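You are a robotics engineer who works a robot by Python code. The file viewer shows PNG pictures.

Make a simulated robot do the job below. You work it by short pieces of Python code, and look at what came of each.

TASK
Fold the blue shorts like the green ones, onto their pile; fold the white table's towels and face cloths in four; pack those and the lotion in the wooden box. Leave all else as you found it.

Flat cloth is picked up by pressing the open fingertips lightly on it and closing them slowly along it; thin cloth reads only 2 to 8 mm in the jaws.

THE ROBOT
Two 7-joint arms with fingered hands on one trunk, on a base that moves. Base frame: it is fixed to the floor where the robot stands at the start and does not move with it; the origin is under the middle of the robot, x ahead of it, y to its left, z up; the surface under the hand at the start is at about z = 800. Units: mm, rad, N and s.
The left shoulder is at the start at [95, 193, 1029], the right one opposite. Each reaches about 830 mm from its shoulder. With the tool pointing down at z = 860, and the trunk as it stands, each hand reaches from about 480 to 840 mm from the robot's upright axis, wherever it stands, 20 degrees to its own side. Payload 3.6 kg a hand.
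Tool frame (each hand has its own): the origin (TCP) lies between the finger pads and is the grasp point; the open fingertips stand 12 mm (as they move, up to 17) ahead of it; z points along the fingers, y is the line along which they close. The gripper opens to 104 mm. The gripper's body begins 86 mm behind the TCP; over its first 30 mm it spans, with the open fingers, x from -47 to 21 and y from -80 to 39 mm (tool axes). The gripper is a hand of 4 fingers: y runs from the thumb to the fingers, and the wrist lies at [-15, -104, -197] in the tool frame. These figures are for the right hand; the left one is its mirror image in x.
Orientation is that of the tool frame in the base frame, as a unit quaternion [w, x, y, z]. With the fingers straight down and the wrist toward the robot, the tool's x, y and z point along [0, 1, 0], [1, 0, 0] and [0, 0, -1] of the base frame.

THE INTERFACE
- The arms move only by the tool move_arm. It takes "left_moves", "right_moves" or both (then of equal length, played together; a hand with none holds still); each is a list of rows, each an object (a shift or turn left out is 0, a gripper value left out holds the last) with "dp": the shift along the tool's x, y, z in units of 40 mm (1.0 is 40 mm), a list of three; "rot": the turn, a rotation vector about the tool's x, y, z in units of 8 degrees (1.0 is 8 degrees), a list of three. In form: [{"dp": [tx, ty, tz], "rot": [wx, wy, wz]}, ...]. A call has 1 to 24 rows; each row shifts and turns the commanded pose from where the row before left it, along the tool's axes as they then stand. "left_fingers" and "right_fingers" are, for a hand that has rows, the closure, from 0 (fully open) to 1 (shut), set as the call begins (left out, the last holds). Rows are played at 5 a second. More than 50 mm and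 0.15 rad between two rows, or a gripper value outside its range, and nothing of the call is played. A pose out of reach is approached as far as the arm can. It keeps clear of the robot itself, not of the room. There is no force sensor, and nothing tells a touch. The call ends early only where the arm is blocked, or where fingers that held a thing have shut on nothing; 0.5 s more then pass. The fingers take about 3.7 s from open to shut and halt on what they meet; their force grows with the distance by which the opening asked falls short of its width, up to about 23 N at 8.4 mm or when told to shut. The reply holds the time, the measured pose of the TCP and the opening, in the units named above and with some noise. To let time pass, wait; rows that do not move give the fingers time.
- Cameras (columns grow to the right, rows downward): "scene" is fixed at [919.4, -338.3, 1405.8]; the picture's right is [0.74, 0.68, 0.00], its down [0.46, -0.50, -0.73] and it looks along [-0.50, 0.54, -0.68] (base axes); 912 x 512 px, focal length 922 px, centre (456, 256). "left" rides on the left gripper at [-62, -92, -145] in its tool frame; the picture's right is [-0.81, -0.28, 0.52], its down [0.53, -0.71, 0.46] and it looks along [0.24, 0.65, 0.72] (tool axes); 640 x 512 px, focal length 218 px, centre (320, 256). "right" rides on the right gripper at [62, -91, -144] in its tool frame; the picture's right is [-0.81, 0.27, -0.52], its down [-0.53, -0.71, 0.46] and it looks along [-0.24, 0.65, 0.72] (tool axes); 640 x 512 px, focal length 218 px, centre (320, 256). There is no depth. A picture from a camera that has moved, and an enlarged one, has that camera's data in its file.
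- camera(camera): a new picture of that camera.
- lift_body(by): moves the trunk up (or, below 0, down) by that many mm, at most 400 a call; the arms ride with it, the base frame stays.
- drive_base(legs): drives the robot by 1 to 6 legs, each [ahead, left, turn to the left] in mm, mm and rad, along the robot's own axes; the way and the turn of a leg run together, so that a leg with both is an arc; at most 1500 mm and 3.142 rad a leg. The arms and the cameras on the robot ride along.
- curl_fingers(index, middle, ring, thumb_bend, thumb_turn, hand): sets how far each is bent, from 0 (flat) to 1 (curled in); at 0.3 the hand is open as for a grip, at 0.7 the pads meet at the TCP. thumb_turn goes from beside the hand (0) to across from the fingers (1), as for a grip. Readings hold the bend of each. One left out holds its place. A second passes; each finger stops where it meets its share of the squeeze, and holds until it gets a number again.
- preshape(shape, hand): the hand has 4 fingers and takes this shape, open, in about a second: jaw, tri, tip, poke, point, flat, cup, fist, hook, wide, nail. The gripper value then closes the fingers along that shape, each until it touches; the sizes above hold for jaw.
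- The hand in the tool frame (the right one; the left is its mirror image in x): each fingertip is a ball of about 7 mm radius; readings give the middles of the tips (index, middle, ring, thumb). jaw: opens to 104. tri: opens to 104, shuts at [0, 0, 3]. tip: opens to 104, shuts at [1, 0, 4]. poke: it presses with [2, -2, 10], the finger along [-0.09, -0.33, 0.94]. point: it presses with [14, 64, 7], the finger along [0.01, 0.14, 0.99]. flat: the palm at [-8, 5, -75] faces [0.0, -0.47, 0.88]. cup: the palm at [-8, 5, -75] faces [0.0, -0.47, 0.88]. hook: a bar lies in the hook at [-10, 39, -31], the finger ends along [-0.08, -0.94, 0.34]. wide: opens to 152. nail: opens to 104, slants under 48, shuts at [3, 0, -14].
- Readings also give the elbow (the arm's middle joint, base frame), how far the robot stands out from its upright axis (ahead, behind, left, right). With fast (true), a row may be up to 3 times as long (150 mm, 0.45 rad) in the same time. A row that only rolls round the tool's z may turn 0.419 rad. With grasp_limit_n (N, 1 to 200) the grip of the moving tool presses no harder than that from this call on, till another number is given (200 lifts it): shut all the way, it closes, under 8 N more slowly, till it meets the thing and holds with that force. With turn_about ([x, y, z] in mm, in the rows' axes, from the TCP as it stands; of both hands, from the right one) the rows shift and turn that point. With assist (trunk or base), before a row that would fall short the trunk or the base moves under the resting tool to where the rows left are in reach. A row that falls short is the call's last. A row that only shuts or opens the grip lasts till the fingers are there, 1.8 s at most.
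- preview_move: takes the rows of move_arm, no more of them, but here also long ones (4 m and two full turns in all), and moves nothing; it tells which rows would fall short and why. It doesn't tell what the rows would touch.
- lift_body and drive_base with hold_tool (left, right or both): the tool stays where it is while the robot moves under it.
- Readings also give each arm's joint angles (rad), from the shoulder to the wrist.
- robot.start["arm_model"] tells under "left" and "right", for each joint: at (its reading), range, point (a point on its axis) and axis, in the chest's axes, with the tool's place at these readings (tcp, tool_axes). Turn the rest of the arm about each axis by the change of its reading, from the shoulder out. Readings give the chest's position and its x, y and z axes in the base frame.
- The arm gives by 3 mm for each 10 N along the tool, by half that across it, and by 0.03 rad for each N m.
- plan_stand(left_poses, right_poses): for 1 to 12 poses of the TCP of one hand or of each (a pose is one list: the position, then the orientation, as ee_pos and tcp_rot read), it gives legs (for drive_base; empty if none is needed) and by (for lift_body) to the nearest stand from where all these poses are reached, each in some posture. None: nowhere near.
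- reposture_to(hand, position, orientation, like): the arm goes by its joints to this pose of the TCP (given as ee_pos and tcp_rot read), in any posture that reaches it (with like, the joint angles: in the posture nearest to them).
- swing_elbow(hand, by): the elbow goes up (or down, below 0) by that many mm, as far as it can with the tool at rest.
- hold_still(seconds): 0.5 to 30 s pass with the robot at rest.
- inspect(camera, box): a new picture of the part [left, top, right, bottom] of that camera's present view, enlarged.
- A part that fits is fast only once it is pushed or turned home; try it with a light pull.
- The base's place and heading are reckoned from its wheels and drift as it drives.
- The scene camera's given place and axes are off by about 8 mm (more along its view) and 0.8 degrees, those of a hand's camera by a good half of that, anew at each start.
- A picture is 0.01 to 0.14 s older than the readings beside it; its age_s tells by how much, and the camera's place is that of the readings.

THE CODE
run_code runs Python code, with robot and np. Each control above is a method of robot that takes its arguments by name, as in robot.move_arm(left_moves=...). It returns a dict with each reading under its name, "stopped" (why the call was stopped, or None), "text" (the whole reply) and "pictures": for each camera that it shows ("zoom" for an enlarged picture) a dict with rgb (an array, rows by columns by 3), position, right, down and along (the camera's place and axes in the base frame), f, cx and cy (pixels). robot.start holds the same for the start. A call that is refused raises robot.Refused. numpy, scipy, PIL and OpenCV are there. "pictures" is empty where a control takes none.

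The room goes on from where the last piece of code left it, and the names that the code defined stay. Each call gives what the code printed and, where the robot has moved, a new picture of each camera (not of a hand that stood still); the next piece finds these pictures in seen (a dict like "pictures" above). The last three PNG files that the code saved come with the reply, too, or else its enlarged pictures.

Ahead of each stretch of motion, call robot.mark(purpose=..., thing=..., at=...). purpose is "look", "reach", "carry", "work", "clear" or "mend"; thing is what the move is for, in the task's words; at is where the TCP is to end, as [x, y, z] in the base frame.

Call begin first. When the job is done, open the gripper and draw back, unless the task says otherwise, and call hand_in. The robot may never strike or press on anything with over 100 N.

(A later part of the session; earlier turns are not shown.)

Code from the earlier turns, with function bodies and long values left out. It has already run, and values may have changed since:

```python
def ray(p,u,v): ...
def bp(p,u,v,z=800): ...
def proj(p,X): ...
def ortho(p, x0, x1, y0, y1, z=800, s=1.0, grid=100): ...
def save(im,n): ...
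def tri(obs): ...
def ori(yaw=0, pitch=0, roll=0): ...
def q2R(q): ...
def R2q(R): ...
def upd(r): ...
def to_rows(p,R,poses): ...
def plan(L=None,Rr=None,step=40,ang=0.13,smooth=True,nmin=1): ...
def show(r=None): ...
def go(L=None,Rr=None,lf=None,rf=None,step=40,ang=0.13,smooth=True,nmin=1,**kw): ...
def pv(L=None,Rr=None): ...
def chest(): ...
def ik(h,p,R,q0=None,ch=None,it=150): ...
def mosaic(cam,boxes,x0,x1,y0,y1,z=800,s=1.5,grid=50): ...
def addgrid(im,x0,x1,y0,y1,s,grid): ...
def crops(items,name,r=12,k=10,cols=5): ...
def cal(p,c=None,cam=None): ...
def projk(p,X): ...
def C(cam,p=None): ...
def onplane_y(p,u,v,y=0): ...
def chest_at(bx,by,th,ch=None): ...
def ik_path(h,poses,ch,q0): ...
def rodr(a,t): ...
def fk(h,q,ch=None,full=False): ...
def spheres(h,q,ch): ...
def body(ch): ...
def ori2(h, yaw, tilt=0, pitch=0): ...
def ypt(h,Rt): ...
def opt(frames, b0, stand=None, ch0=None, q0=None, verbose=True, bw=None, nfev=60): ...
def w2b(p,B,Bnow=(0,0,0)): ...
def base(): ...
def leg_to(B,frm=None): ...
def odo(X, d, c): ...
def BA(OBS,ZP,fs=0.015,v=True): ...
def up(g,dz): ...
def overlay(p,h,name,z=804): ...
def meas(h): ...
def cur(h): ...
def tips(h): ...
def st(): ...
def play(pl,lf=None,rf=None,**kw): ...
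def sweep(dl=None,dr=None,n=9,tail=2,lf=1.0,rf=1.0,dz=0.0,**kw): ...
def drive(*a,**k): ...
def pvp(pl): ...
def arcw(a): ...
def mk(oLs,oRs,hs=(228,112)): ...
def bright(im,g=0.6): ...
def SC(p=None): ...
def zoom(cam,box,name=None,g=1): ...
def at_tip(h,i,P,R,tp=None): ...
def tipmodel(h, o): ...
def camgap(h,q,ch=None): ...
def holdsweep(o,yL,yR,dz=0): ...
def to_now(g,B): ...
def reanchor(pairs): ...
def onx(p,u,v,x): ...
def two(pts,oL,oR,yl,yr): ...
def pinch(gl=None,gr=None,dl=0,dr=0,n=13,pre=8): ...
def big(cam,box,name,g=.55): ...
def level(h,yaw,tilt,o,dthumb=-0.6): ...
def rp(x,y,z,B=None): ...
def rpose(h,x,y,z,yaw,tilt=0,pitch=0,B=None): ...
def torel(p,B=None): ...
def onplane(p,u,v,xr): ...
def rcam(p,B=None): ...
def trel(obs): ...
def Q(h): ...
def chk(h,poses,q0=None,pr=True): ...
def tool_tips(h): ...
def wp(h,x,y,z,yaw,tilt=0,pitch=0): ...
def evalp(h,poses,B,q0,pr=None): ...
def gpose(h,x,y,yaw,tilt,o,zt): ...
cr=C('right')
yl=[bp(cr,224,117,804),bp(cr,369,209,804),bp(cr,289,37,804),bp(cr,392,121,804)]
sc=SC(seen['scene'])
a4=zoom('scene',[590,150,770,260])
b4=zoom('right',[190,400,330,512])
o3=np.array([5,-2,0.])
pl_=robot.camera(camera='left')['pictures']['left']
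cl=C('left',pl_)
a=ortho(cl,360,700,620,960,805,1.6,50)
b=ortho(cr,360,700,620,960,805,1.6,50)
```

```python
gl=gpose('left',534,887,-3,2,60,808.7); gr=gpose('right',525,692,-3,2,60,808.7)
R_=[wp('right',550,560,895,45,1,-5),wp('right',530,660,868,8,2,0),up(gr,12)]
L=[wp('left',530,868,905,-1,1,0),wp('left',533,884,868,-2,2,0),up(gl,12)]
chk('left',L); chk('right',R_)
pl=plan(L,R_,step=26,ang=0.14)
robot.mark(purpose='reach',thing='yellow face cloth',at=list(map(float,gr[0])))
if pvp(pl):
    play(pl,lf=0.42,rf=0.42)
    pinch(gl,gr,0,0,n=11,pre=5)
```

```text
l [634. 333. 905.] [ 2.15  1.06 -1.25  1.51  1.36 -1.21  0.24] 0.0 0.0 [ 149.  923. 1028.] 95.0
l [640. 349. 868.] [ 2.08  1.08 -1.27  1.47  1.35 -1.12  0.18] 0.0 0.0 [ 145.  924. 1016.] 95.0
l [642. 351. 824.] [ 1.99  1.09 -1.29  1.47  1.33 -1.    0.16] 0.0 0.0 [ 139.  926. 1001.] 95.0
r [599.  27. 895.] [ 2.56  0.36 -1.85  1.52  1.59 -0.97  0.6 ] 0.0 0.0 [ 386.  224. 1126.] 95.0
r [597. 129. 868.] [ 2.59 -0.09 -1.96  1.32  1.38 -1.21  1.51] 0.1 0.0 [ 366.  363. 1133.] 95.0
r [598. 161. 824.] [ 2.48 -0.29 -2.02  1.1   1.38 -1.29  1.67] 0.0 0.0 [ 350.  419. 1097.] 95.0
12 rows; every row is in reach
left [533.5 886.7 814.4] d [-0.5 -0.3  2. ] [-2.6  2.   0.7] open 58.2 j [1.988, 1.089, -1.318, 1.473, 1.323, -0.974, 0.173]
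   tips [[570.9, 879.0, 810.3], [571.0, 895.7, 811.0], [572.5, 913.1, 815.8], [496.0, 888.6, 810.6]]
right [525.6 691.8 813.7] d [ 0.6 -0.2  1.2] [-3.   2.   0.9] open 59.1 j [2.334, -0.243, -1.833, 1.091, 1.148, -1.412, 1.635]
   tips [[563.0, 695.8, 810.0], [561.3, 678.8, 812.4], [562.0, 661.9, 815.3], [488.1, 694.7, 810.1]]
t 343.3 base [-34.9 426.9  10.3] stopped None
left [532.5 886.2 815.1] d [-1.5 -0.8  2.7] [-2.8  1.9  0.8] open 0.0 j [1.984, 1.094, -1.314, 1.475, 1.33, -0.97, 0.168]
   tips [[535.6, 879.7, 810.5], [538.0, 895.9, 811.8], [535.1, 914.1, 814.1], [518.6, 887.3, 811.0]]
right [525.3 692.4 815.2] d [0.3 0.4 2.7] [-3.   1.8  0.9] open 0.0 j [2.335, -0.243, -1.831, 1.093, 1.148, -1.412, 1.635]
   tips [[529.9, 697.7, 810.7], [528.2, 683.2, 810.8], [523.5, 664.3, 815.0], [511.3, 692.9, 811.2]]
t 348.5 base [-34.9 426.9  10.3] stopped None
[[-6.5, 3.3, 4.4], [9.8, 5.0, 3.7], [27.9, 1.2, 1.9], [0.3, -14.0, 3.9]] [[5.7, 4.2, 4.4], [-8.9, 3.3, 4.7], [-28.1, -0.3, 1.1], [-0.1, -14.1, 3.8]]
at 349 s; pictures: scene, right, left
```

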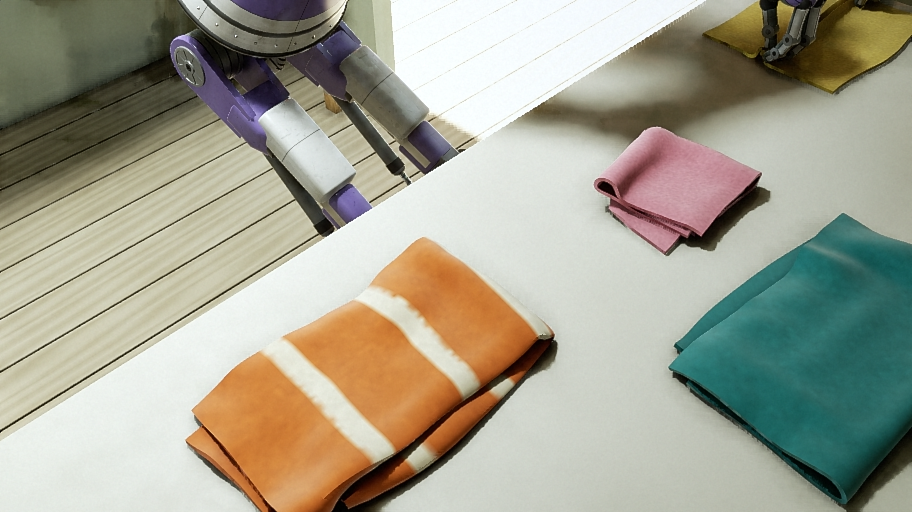

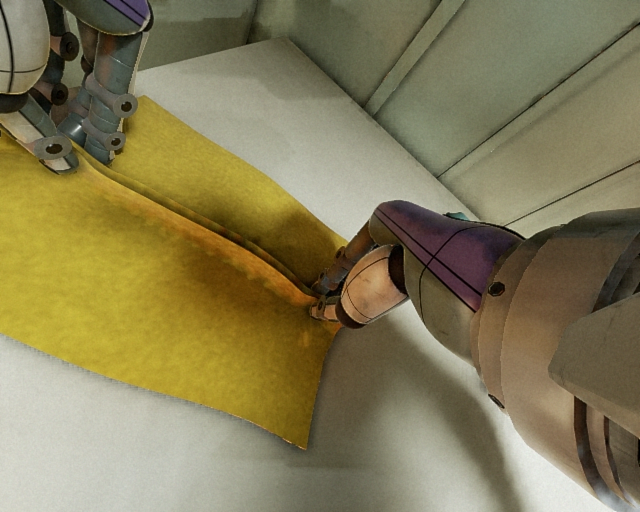

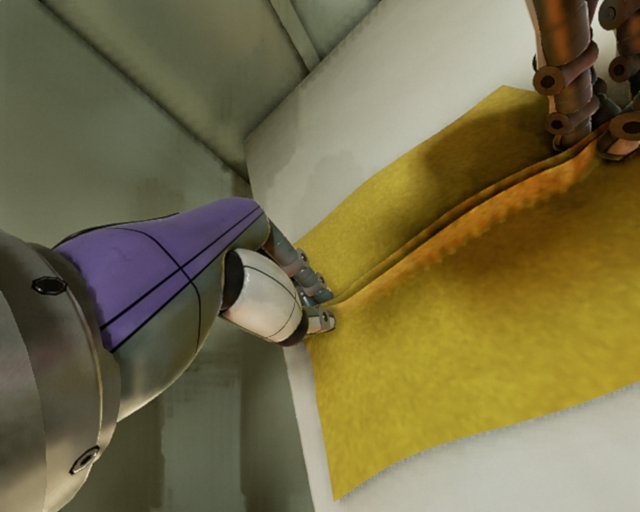

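```python
def two(x,y,z,yaw,p,half=97):
    d=np.array([-np.sin(np.radians(yaw)),np.cos(np.radians(yaw))])*half
    return wp('left',x+d[0],y+d[1],z,yaw,2,p),wp('right',x-d[0],y-d[1],z,yaw,2,p)
way=[(531,789,850,-2.6,0),(540,775,910,-2,3),(610,690,930,-1,8),(680,628,924,0,14),(668,625,906,0,19),(640,625,886,0,24),(595,625,852,0,31),(560,625,830,0,36),(542,625,824,0,38)]
P2=[two(*w) for w in way]; L=[p[0] for p in P2]; R_=[p[1] for p in P2]
o=chk('left',L,pr=False); print([int(e[3][1]) for e in o])
pl=plan(L[:4],R_[:4],step=22)
robot.mark(purpose='work',thing='yellow face cloth',at=list(map(float,R_[-1][0])))
if pvp(pl):
    play(pl)
    pl=plan(L[4:],R_[4:],step=17)
    if pvp(pl):
        play(pl); st()
        robot.mark(purpose='clear',thing='yellow face cloth',at=[510.,528.,885.])
        P2=[two(x,625,z,0,p) for x,z,p in [(540,827,37),(532,833,35)]]
        play(plan([p[0] for p in P2],[p[1] for p in P2],step=3,nmin=7),lf=0.7,rf=0.7)
        P2=[two(x,625,z,0,p) for x,z,p in [(514,848,30),(512,885,18)]]
        go([p[0] for p in P2],[p[1] for p in P2],step=18)
        show()
```

```text
[923, 920, 882, 831, 852, 878, 903, 915, 920]
15 rows; every row is in reach
11 rows; every row is in reach
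left [542.6 723.4 823.6] d [ 0.6  1.4 -0.4] [-0.3  2.4 38.2] open 0.0 j [1.604, 1.077, -1.251, 2.1, -0.047, -0.85, 1.374]
   tips [[551.1, 718.4, 824.3], [551.4, 733.5, 824.1], [544.1, 752.0, 825.7], [535.5, 723.3, 814.5]]
right [542.  528.7 824.3] d [0.  0.7 0.3] [-0.3  2.  38. ] open 0.0 j [2.224, 0.253, -1.967, 1.974, 0.248, -1.822, 2.009]
   tips [[549.8, 534.1, 823.1], [548.7, 518.9, 824.6], [541.7, 500.6, 824.0], [535.8, 529.0, 815.5]]
t 355.6 base [-34.9 426.9  10.3] stopped None
left [513.0, 723.2, 884.9] [0.095, 0.698, 0.699, 0.124] open 32.8 j [1.957, 1.075, -1.225, 2.121, 0.766, -1.138, 0.942] elb [142.0, 924.0, 995.0]
right [512.1, 527.7, 885.4] [0.122, 0.701, 0.696, 0.099] open 31.4 j [2.332, 0.34, -1.651, 2.014, 0.737, -1.77, 1.78] elb [401.0, 235.0, 1063.0]
t 358.6 base [-34.9, 426.9, 0.179] chest [40.3, 444.1, 1039.7] stopped None
at 359 s; pictures: scene, right, left
```

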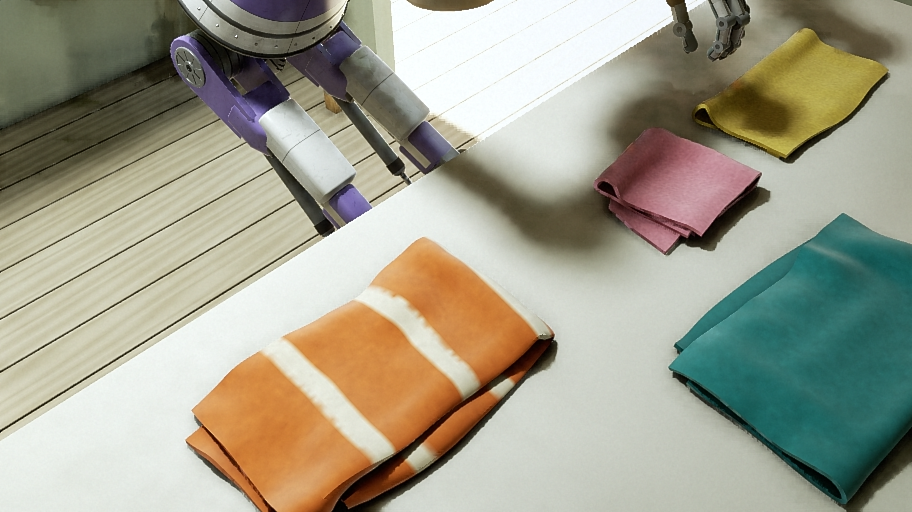

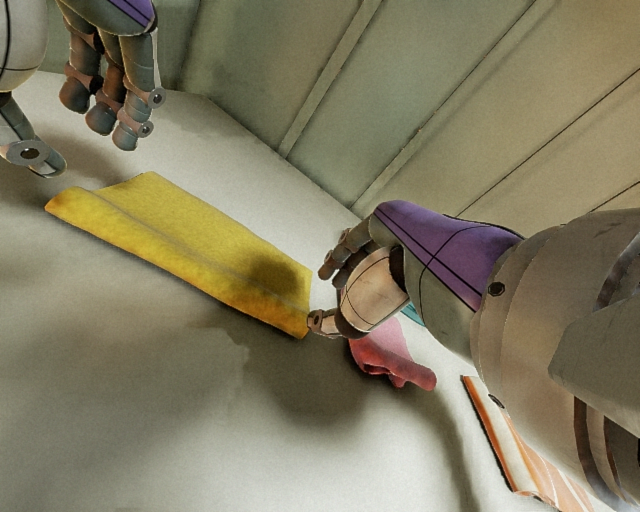

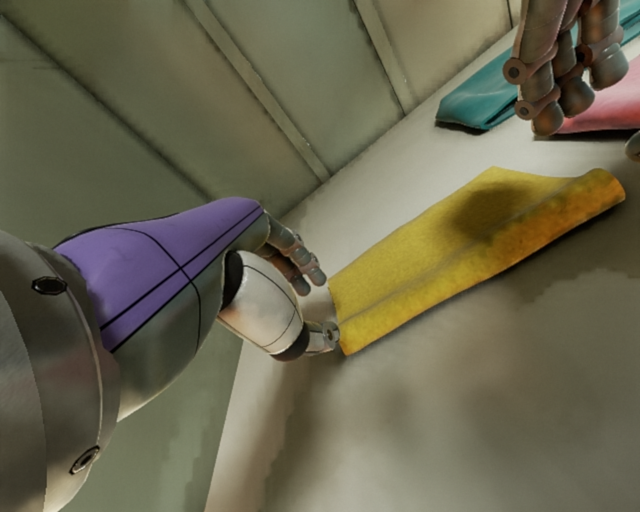

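```python
cl=C('left'); cr=C('right')
a=ortho(cl,480,700,460,800,810,1.8,50); b=ortho(cr,480,700,460,800,810,1.8,50)
save(bright(np.hstack([a,b]),0.7),'o.png')
b2=zoom('right',[335,295,455,400]); save(bright(b2['rgb'],0.6),'z.png')
a3=zoom('scene',[680,15,912,175]); save(bright(a3['rgb'],0.6),'zs.png')
```

```text
at 359 s; pictures: o.png, z.png, zs.png
```

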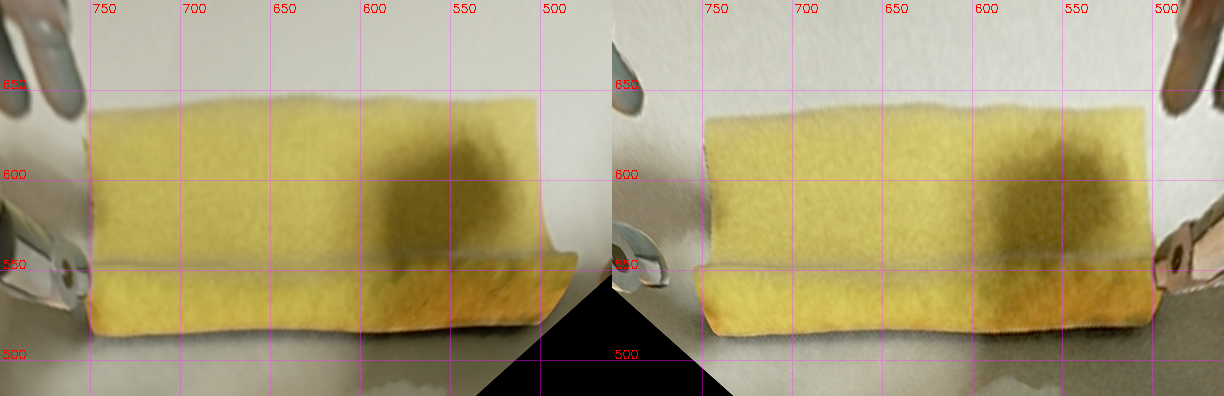

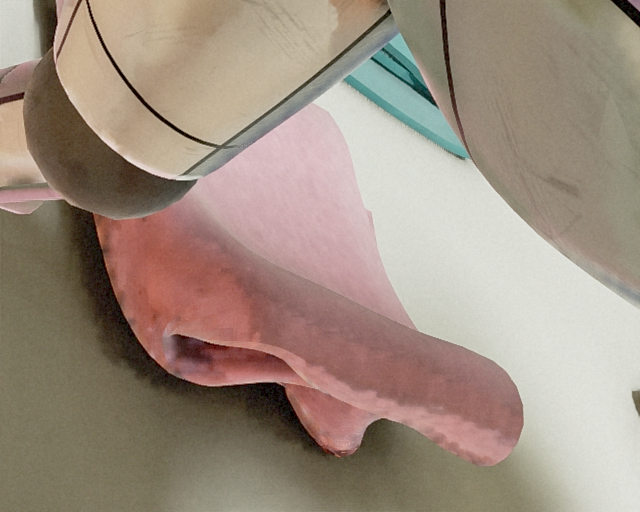

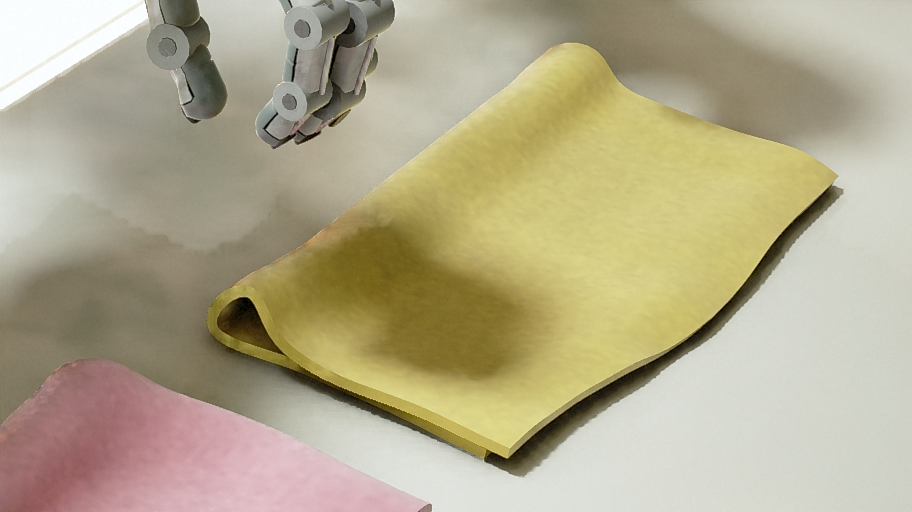

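```python
for yaw in (-90,-80):
    d=np.array([np.cos(np.radians(yaw)),np.sin(np.radians(yaw))])
    p0=np.array([560,700.]); p1=p0+d*145
    print('left',yaw); chk('left',[wp('left',540,680,880,-45),wp('left',573,625,815,-90),wp('left',573,630,945,-90,0,-10),wp('left',*p0,935,yaw,0,-38),wp('left',*p1,830,yaw,0,-42)])
print('right'); chk('right',[wp('right',540,580,880,45),wp('right',573,625,815,90),wp('right',573,620,945,90,0,-10),wp('right',520,480,935,90,0,-38),wp('right',520,620,830,90,0,-42)]);
```

```text
left -90
l [611. 147. 880.] [ 2.12  0.8  -1.28  1.52  1.66 -1.17 -0.28] 0.1 0.0 [ 219.  880. 1015.] 91.0
l [633.  87. 815.] [ 2.06  0.36 -1.26  0.82  1.92 -1.5  -1.32] 0.0 0.0 [302. 772. 993.] 54.0
l [634.  92. 945.] [ 2.34  0.26 -1.3   0.7   1.88 -1.72 -1.21] 0.1 0.0 [ 313.  742. 1077.] 36.0
l [634. 163. 935.] [ 2.41  0.29 -1.52  0.88  1.64 -1.79 -1.15] 0.0 0.0 [ 307.  750. 1092.] 32.0
l [608.  20. 830.] [ 2.26 -0.01 -1.6   0.86  1.56 -1.64 -0.88] 0.0 0.0 [ 334.  661. 1042.] 52.0
left -80
l [611. 147. 880.] [ 2.12  0.8  -1.28  1.52  1.66 -1.17 -0.28] 0.1 0.0 [ 219.  880. 1015.] 91.0
l [633.  87. 815.] [ 2.06  0.36 -1.26  0.82  1.92 -1.5  -1.32] 0.0 0.0 [302. 772. 993.] 54.0
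l [634.  92. 945.] [ 2.34  0.26 -1.3   0.7   1.88 -1.72 -1.21] 0.1 0.0 [ 313.  742. 1077.] 36.0
l [634. 163. 935.] [ 2.42  0.26 -1.53  0.81  1.64 -1.79 -1.02] 0.0 0.0 [ 310.  742. 1093.] 35.0
l [633.  18. 830.] [ 2.25 -0.24 -1.62  0.32  1.56 -1.64 -1.02] 0.1 0.0 [ 331.  587. 1039.] 48.0
right
r [593.  48. 880.] [ 2.33  0.4  -1.58  1.62  1.28 -1.09  0.71] 0.0 0.0 [ 399.  217. 1064.] 95.0
r [633.  87. 815.] [ 2.11  0.13 -1.43  0.92  1.82 -1.1  -0.7 ] 0.0 0.0 [ 399.  301. 1003.] 85.0
r [633.  82. 945.] [ 2.4  -0.08 -1.42  0.56  1.87 -1.45 -0.72] 0.0 0.0 [ 378.  363. 1091.] 68.0
r [555. -47. 935.] [ 2.48  0.22 -1.6   1.18  1.8  -1.72 -0.42] 0.0 0.0 [ 392.  271. 1110.] 69.0
r [580.  91. 830.] [ 2.25 -0.36 -1.57  0.44  1.55 -1.64 -0.6 ] 5.5 0.03 [ 343.  443. 1039.] 65.0
at 359 s; pictures: none, as the robot has not moved
```

```python
gl=gpose('left',572,625,-90,4,84,811.6)
L=[wp('left',535,690,890,-35,2,10),wp('left',564,638,865,-78,4,3),up(gl,14)]
R_=[wp('right',520,450,915,20,0,10),wp('right',535,360,935,55,0,5),wp('right',545,310,945,80,0,0)]
pl=plan(L,R_,step=25,ang=0.14)
robot.mark(purpose='reach',thing='yellow face cloth',at=list(map(float,gl[0])))
if pvp(pl):
    play(pl,lf=0.19,rf=0.5)
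    pinch(gl,None,0,0,n=15,pre=5)
    print(tool_tips('left'))
    b2=zoom('left',[220,200,440,376]); a3=zoom('scene',[680,15,912,175])
    save(bright(b2['rgb'],0.6),'z.png'); save(bright(a3['rgb'],0.6),'zs.png')
```

```text
14 rows; every row is in reach
left [572.3 625.5 817. ] d [0.3 0.5 2.3] [-89.9   4.2   1.1] open 82.6 j [2.026, 0.431, -1.225, 0.951, 1.899, -1.428, -1.302]
   tips [[567.2, 576.5, 814.1], [583.9, 576.5, 814.6], [599.4, 576.7, 819.1], [572.3, 674.0, 813.5]]
right [543.8 310.8 945.2] d [0. 0. 0.] [80.   0.2  0.2] open 50.7 j [2.33, 1.025, -1.384, 1.564, 2.026, -1.339, -0.651]
   tips [[543.6, 344.4, 941.8], [560.5, 341.6, 941.2], [575.7, 338.4, 945.3], [537.6, 278.1, 941.9]]
t 362.9 base [-34.9 426.9  10.3] stopped None
left [572.7 624.3 818.1] d [ 0.7 -0.7  3.4] [-89.9   4.4   1.3] open 0.0 j [2.028, 0.429, -1.223, 0.951, 1.899, -1.428, -1.3]
   tips [[565.9, 622.2, 813.6], [583.8, 623.5, 814.4], [600.4, 623.9, 818.7], [570.8, 642.8, 814.8]]
right [543.8 310.6 945.2] d [0. 0. 0.] [80.   0.2  0.2] open 50.7 j [2.33, 1.025, -1.384, 1.564, 2.026, -1.34, -0.651]
   tips [[543.6, 344.2, 941.8], [560.5, 341.4, 941.2], [575.7, 338.2, 945.3], [537.6, 277.9, 941.9]]
t 369.8 base [-34.9 426.9  10.3] stopped None
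[[-7.1, 2.0, 4.0], [10.8, 0.7, 4.5], [27.7, 0.4, 1.5], [-2.1, -18.6, 2.7]] [[6.0, 33.0, 3.5], [-11.1, 33.2, 4.2], [-26.6, 32.7, 0.1], [0.4, -33.3, 3.2]]
[[ -7.1   2.    4. ]
 [ 10.8   0.7   4.5]
 [ 27.7   0.4   1.5]
 [ -2.1 -18.6   2.7]]
at 370 s; pictures: scene, right, left, z.png, zs.png
```

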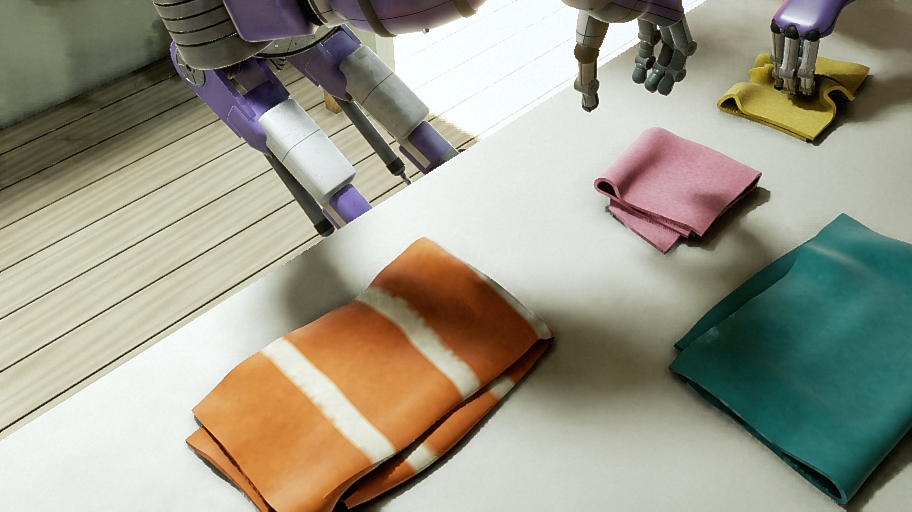

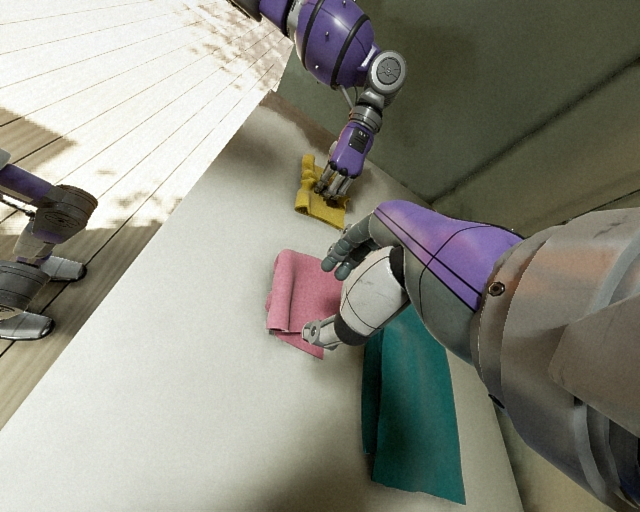

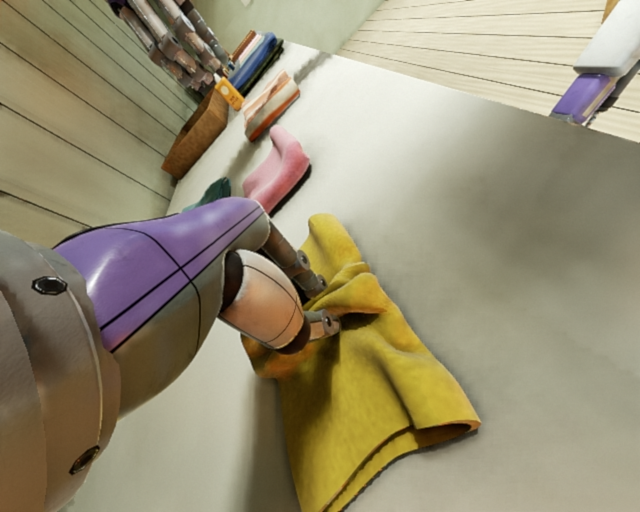

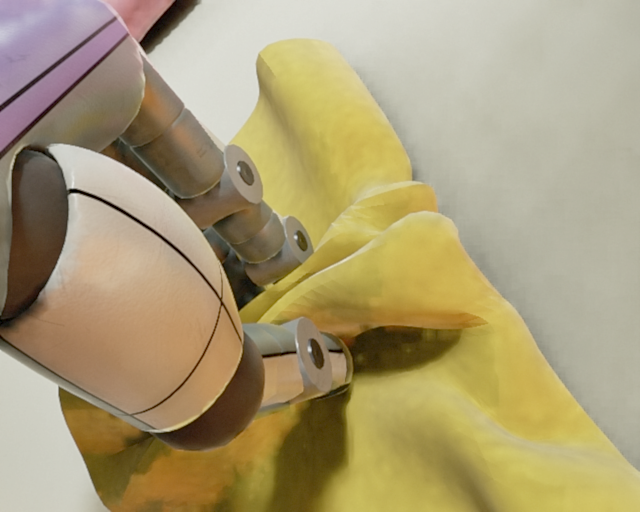

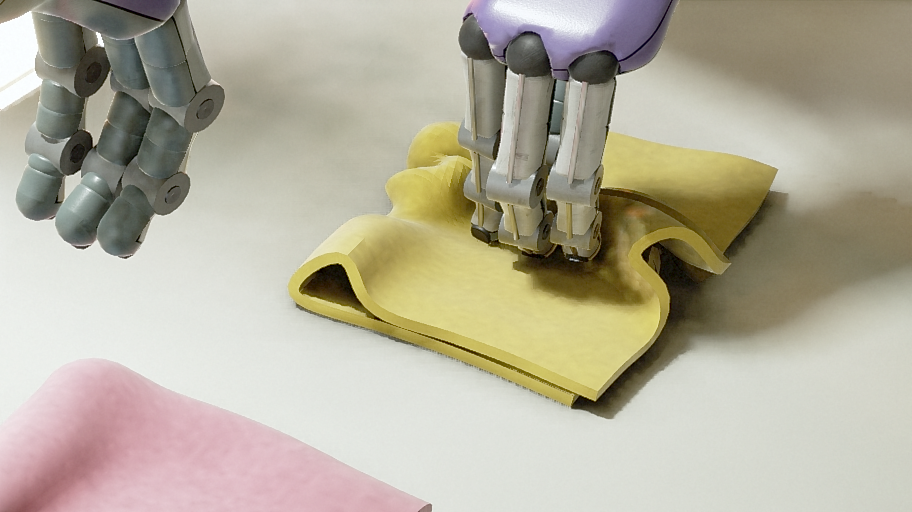

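```python
W=[wp('left',572,626,870,-90,3,0),wp('left',570,640,925,-90,1,-12),wp('left',562,690,940,-90,0,-36)]
pl=plan(W,None,step=20,ang=0.11)
robot.mark(purpose='work',thing='yellow face cloth',at=[562.,560.,830.])
if pvp(pl): play(pl)
show(); print(tool_tips('left'))
b2=zoom('left',[220,200,440,376]); a3=zoom('scene',[700,0,912,120]); c3=zoom('right',[270,100,390,196])
save(bright(np.hstack([b2['rgb'],c3['rgb']]),0.6),'z.png'); save(bright(a3['rgb'],0.6),'zs.png')
```

```text
10 rows; every row is in reach
left [562.4, 691.0, 940.2] [-0.307, 0.952, 0.002, 0.002] open 0.0 j [2.398, 0.272, -1.459, 0.846, 1.62, -1.803, -1.152] elb [309.0, 745.0, 1091.0]
right [544.1, 311.1, 945.1] [0.002, 0.087, 0.996, 0.002] open 50.7 j [2.33, 1.025, -1.384, 1.564, 2.026, -1.34, -0.651] elb [316.0, 42.0, 1057.0]
t 372.4 base [-34.9, 426.9, 0.179] chest [39.9, 444.3, 1040.6] stopped None
[[ -8.3  -0.7   3.9]
 [ 11.1  -1.5   3.6]
 [ 27.1  -0.6  -0.8]
 [ -1.7 -19.4   3.9]]
at 374 s; pictures: scene, left, z.png, zs.png
```

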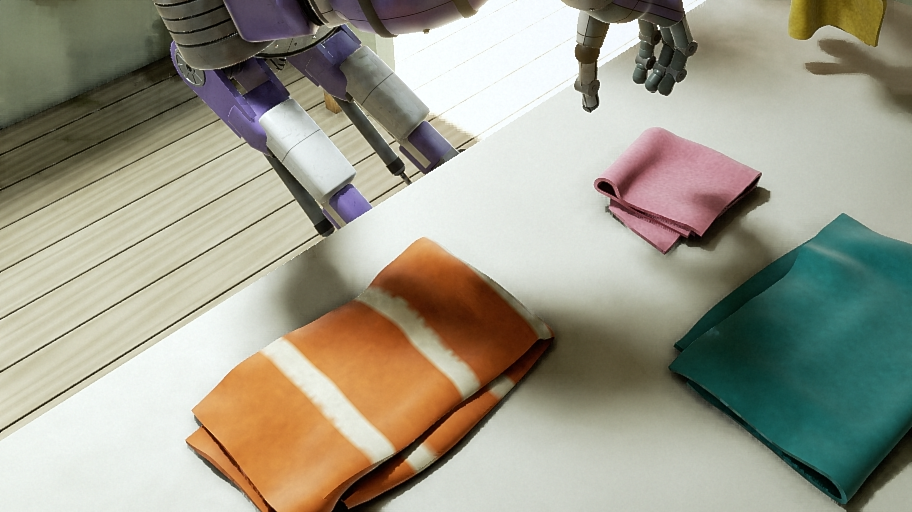

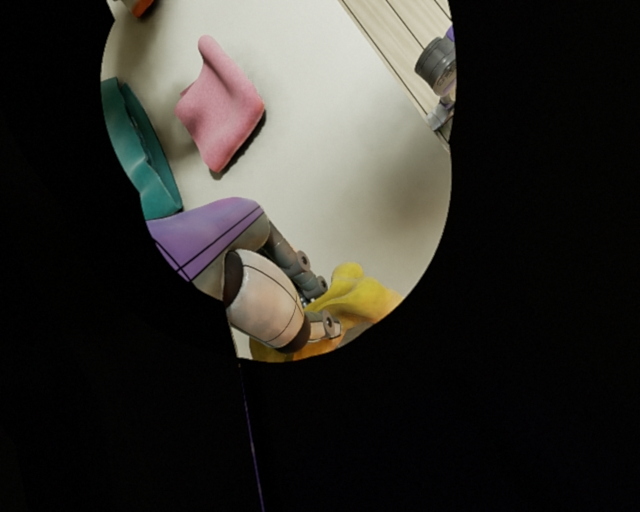

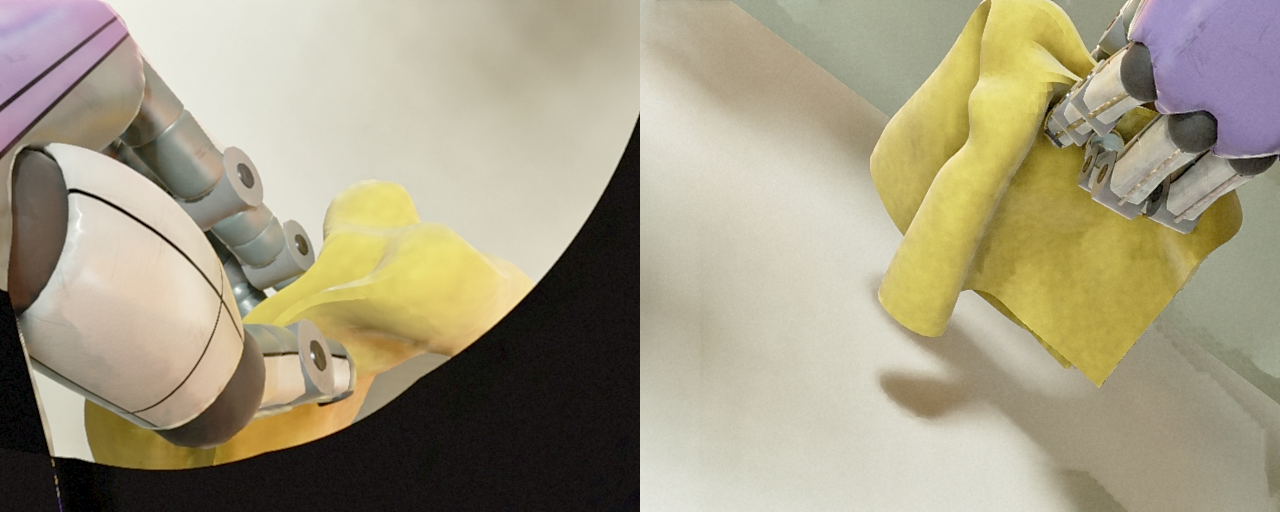

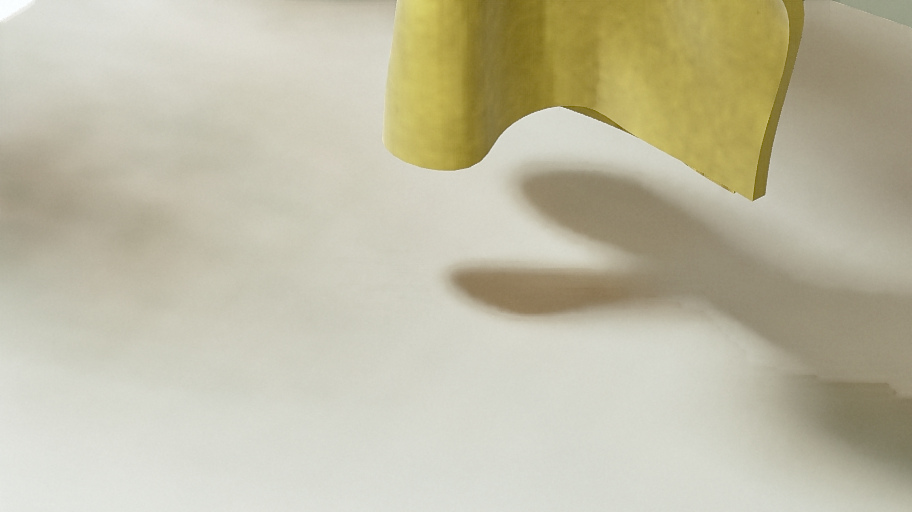

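```python
print(tri([(a3,440,152),(c3,272,312)])); print(tri([(a3,758,198),(c3,462,386)]))
print([np.round(bp(b2,370,205,z)) for z in (830,845,860)])
print([np.round(bp(c3,272,312,z)) for z in (830,845,860)],[np.round(bp(a3,440,152,z)-o3) for z in (830,845,860)])
print([np.round(bp(c3,462,386,z)) for z in (815,830,845,860)],[np.round(bp(a3,758,198,z)-o3) for z in (815,830,845,860)])
```

```text
(array([548.30085714, 702.35410114, 836.4721101 ]), [array([ 1.7, -4.2]), array([-1.3,  2.7])])
(array([637.51190727, 703.94302688, 855.87526019]), [array([ 2.1, -5.1]), array([-1.6,  2.9])])
[array([549., 680., 830.]), array([546., 680., 845.]), array([544., 680., 860.])]
[array([551., 717., 830.]), array([546., 689., 845.]), array([541., 661., 860.])] [array([540., 713., 830.]), array([550., 687., 845.]), array([559., 660., 860.])]
[array([669., 790., 815.]), array([658., 760., 830.]), array([647., 729., 845.]), array([635., 699., 860.])] [array([612., 779., 815.]), array([620., 751., 830.]), array([628., 723., 845.]), array([635., 695., 860.])]
at 374 s; pictures: none, as the robot has not moved
```

```python
W=[wp('left',562,y,z,-90,0,p) for y,z,p in [(700,916,-38),(688,903,-39),(660,896,-40),(630,884,-41),(595,860,-42),(566,837,-43),(556,829,-43)]]
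pl=plan(W,None,step=15)
if pvp(pl): play(pl)
show()
a3=zoom('scene',[690,0,912,150]); c3=zoom('right',[270,140,390,236])
save(bright(c3['rgb'],0.6),'z.png'); save(bright(a3['rgb'],0.6),'zs.png')
```

```text
14 rows; every row is in reach
left [560.8, 555.5, 828.8] [-0.366, 0.93, 0.0, -0.002] open 0.0 j [2.25, -0.023, -1.595, 0.836, 1.541, -1.649, -0.894] elb [335.0, 656.0, 1040.0]
right [544.2, 310.8, 945.1] [0.002, 0.087, 0.996, 0.002] open 50.7 j [2.334, 1.025, -1.384, 1.564, 2.026, -1.342, -0.649] elb [316.0, 42.0, 1056.0]
t 376.8 base [-34.9, 426.9, 0.179] chest [40.2, 444.1, 1039.6] stopped None
at 377 s; pictures: scene, left, z.png, zs.png
```

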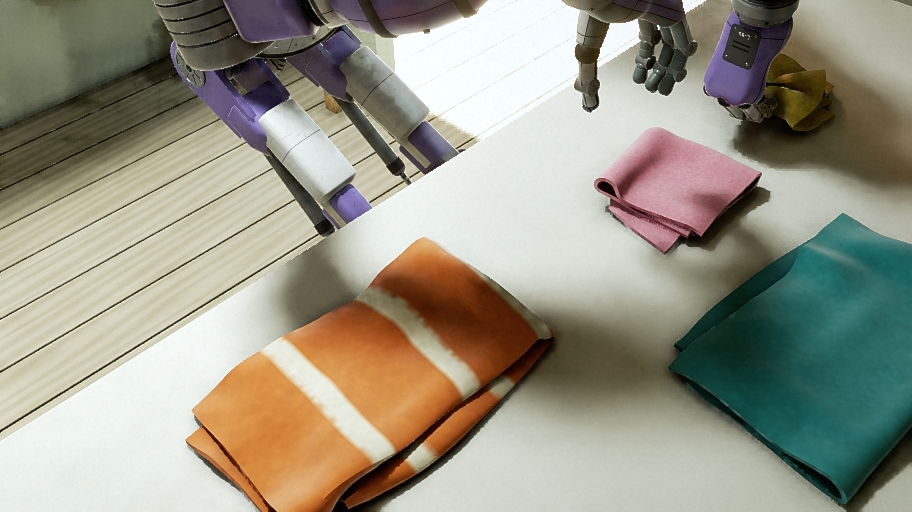

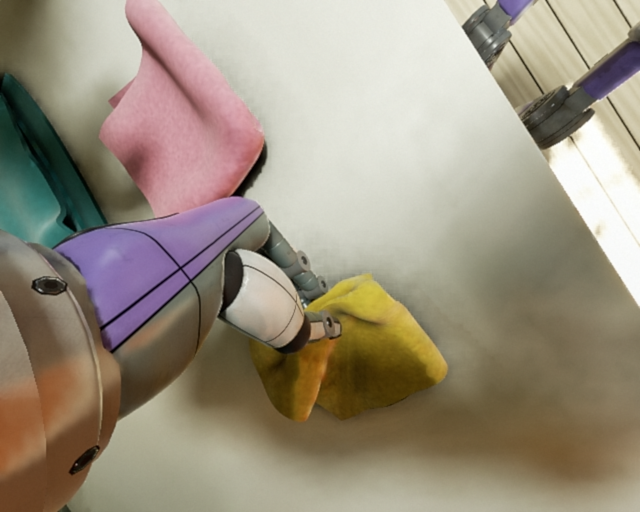

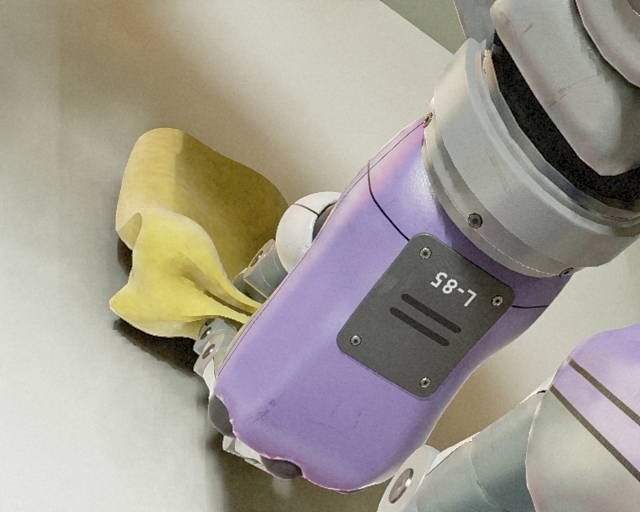

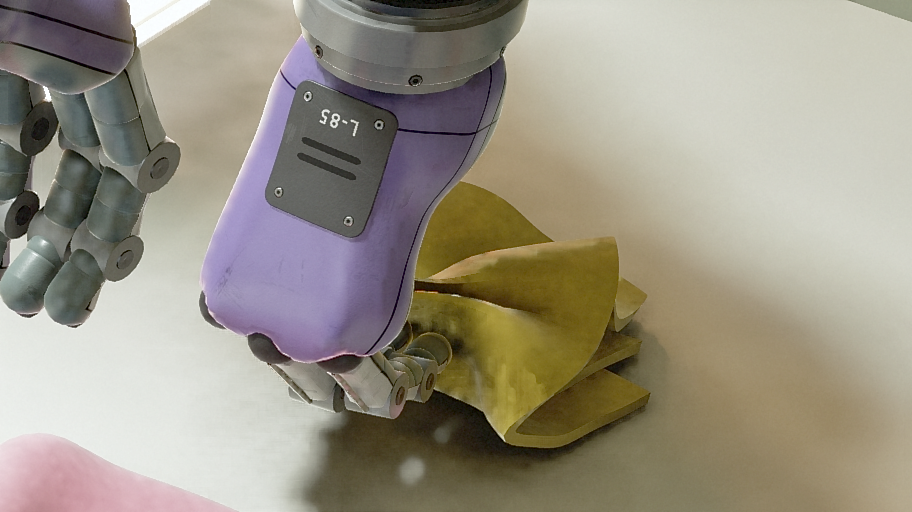

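```python
robot.mark(purpose='clear',thing='yellow face cloth',at=[562.,510.,890.])
play(plan([wp('left',561,553,831,-90,0,-43),wp('left',561,542,836,-90,0,-41)],None,step=3,nmin=8),lf=0.62)
go([wp('left',561,518,852,-90,0,-34),wp('left',562,512,885,-90,0,-22)],None,step=18)
show()
a3=zoom('scene',[690,0,912,150]); c3=zoom('right',[270,140,390,236]); b2=zoom('left',[240,280,500,488])
save(bright(np.hstack([b2['rgb'],c3['rgb']]),0.6),'z.png'); save(bright(a3['rgb'],0.6),'zs.png')
```

```text
left [562.1, 512.2, 885.1] [-0.188, 0.982, -0.001, 0.0] open 39.5 j [2.265, 0.052, -1.374, 0.859, 1.7, -1.6, -0.92] elb [331.0, 679.0, 1055.0]
right [544.1, 310.7, 944.9] [0.002, 0.087, 0.996, 0.002] open 50.7 j [2.327, 1.025, -1.386, 1.564, 2.025, -1.337, -0.653] elb [316.0, 42.0, 1058.0]
t 380.3 base [-34.9, 426.9, 0.179] chest [39.5, 443.9, 1042.3] stopped None
at 380 s; pictures: scene, left, z.png, zs.png
```

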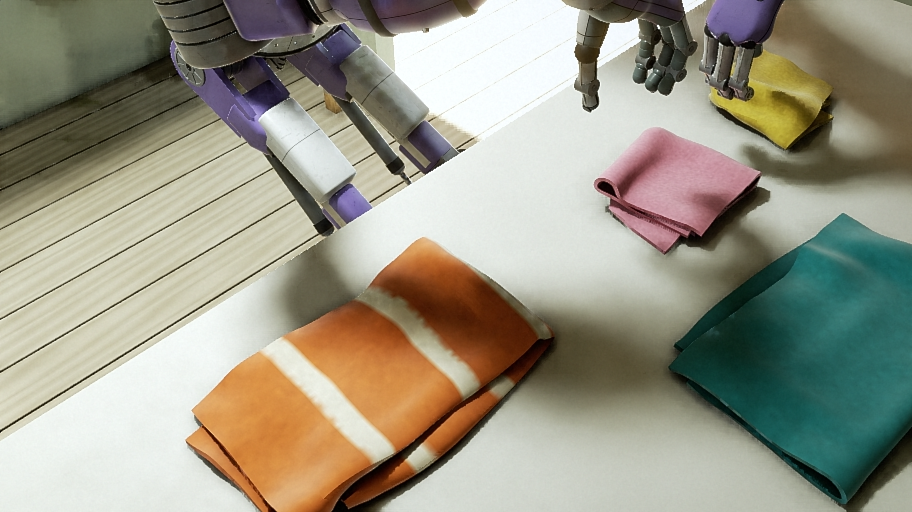

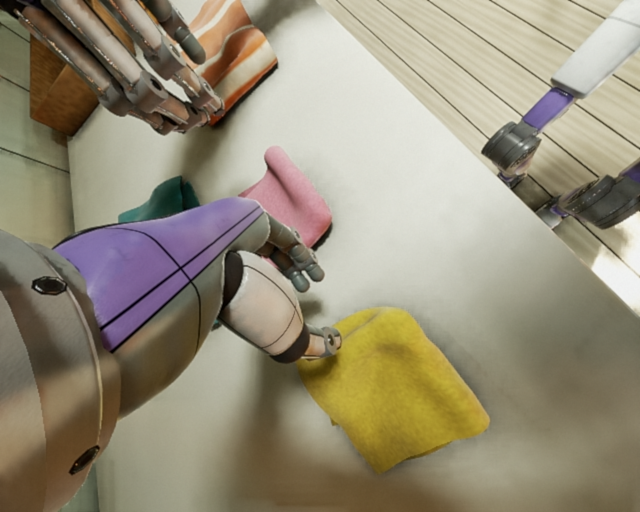

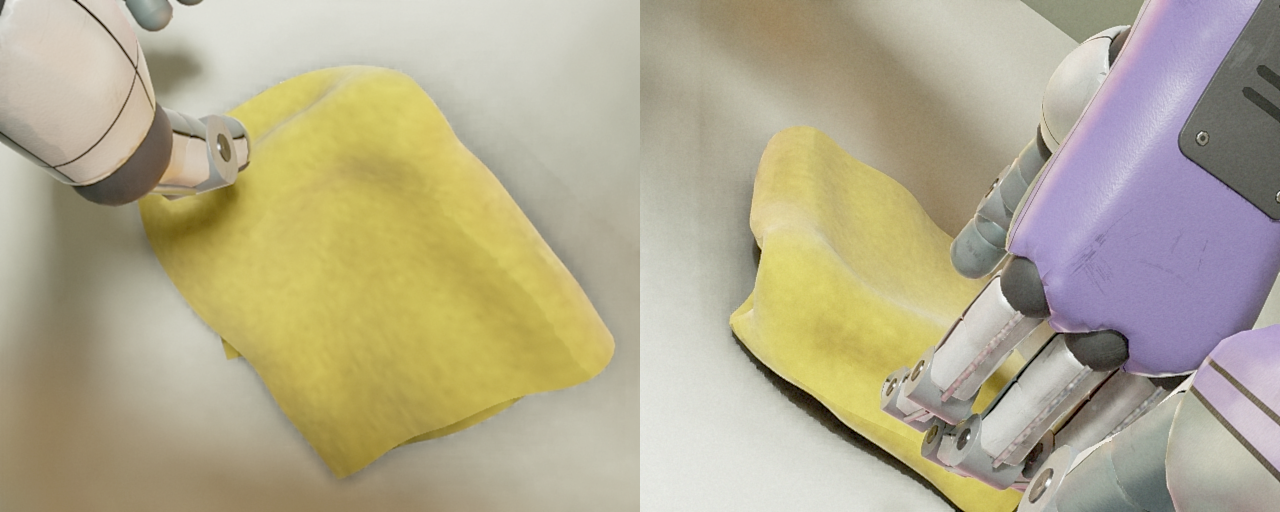

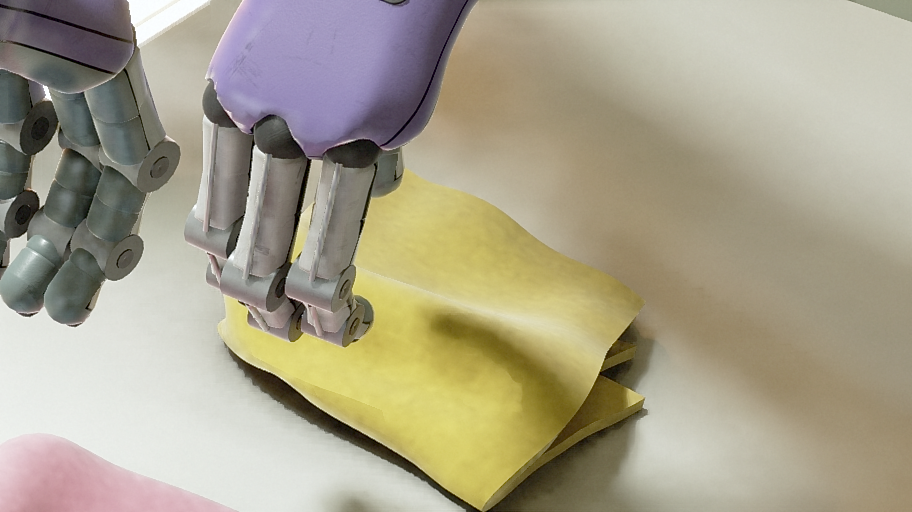

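```python
a4=zoom('scene',[760,60,860,160]); c4=zoom('right',[282,155,352,225]); cl=C('left')
save(bright(a4['rgb'],0.5),'zs.png'); save(bright(c4['rgb'],0.6),'z.png')
save(bright(ortho(cl,470,670,490,710,815,2.5,50),0.8),'o.png')
for nm,s in dict(top_corner=(643,305),mid_corner=(635,350),bot_corner=(645,403),fold_far=(487,508),hump=(608,350)).items():
    print(nm,[np.round(bp(a3,*s,z)-o3) for z in (804,815,825,835,845)])
for nm,s in dict(top_corner=(345,478),bot_corner=(226,358),tube_end=(612,355),kink=(400,72)).items():
    print(nm,[np.round(bp(b2,*s,z)) for z in (804,815,825,835)])
```

```text
top_corner [array([612., 668., 804.]), array([618., 650., 815.]), array([623., 634., 825.]), array([628., 618., 835.]), array([633., 601., 845.])]
mid_corner [array([623., 640., 804.]), array([629., 623., 815.]), array([634., 607., 825.]), array([638., 591., 835.]), array([643., 575., 845.])]
bot_corner [array([641., 613., 804.]), array([646., 596., 815.]), array([650., 580., 825.]), array([655., 565., 835.]), array([659., 549., 845.])]
fold_far [array([630., 522., 804.]), array([635., 507., 815.]), array([640., 493., 825.]), array([645., 479., 835.]), array([650., 465., 845.])]
hump [array([616., 634., 804.]), array([622., 617., 815.]), array([627., 601., 825.]), array([632., 585., 835.]), array([637., 569., 845.])]
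top_corner [array([615., 667., 804.]), array([610., 661., 815.]), array([605., 656., 825.]), array([600., 651., 835.])]
bot_corner [array([642., 615., 804.]), array([635., 612., 815.]), array([630., 609., 825.]), array([624., 606., 835.])]
tube_end [array([505., 659., 804.]), array([504., 653., 815.]), array([504., 649., 825.]), array([504., 644., 835.])]
kink [array([514., 546., 804.]), array([513., 546., 815.]), array([513., 546., 825.]), array([512., 546., 835.])]
at 380 s; pictures: zs.png, z.png, o.png
```

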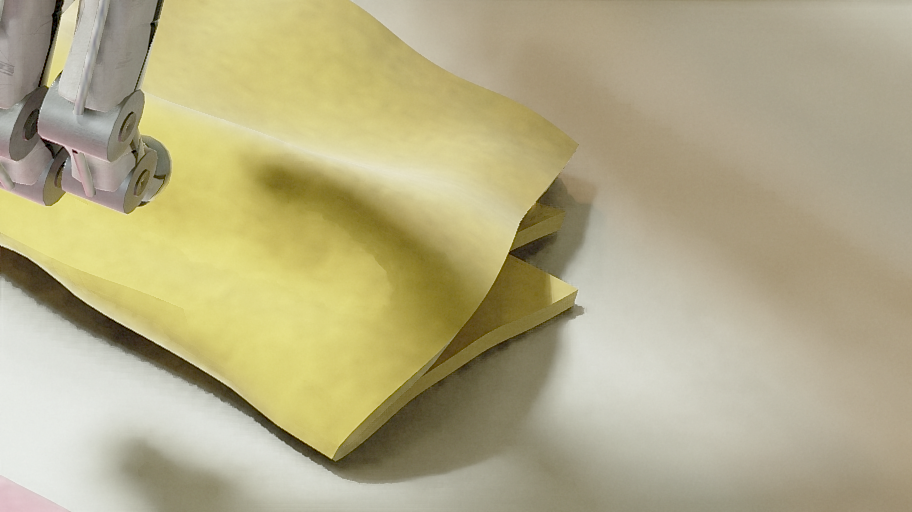

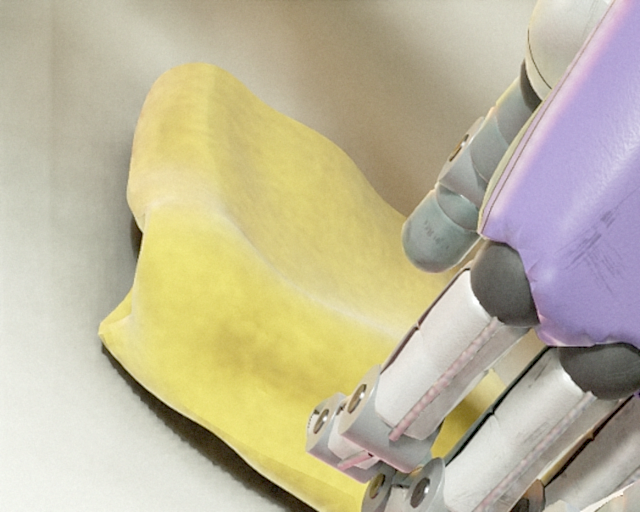

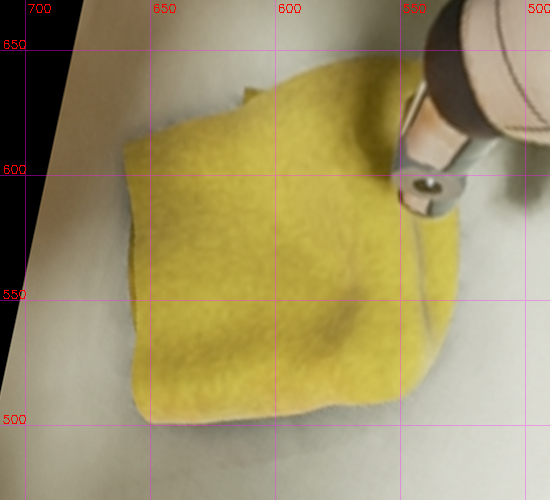

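```python
W=[wp('left',560,590,895,-90,2,-5),wp('left',558,668,872,-90,4,18)]
chk('left',W)
robot.mark(purpose='mend',thing='yellow face cloth',at=[558.,660.,815.])
pl=plan(W,None,step=22,ang=0.12)
if pvp(pl): play(pl)
show()
a4=zoom('scene',[700,30,870,160]); c4=zoom('right',[275,140,365,230]); b2=zoom('left',[230,200,430,360])
save(bright(a4['rgb'],0.5),'zs.png'); save(bright(np.hstack([b2['rgb'],c4['rgb']]),0.6),'z.png')
```

```text
l [614.  55. 895.] [ 2.17  0.36 -1.22  1.02  1.84 -1.55 -1.07] 0.0 0.0 [ 304.  772. 1030.] 51.0
l [626. 132. 872.] [ 1.99  0.52 -1.03  0.85  2.09 -1.58 -1.43] 0.1 0.0 [273. 818. 986.] 49.0
8 rows; every row is in reach
left [557.8, 668.1, 871.9] [0.157, 0.987, 0.006, 0.035] open 39.5 j [1.988, 0.524, -1.005, 0.857, 2.075, -1.585, -1.415] elb [273.0, 818.0, 981.0]
right [544.1, 310.6, 945.0] [0.002, 0.088, 0.996, 0.002] open 50.7 j [2.332, 1.025, -1.384, 1.564, 2.026, -1.34, -0.651] elb [316.0, 42.0, 1057.0]
t 382.5 base [-34.9, 426.9, 0.179] chest [40.1, 444.0, 1039.8] stopped None
at 383 s; pictures: scene, left, zs.png, z.png
```

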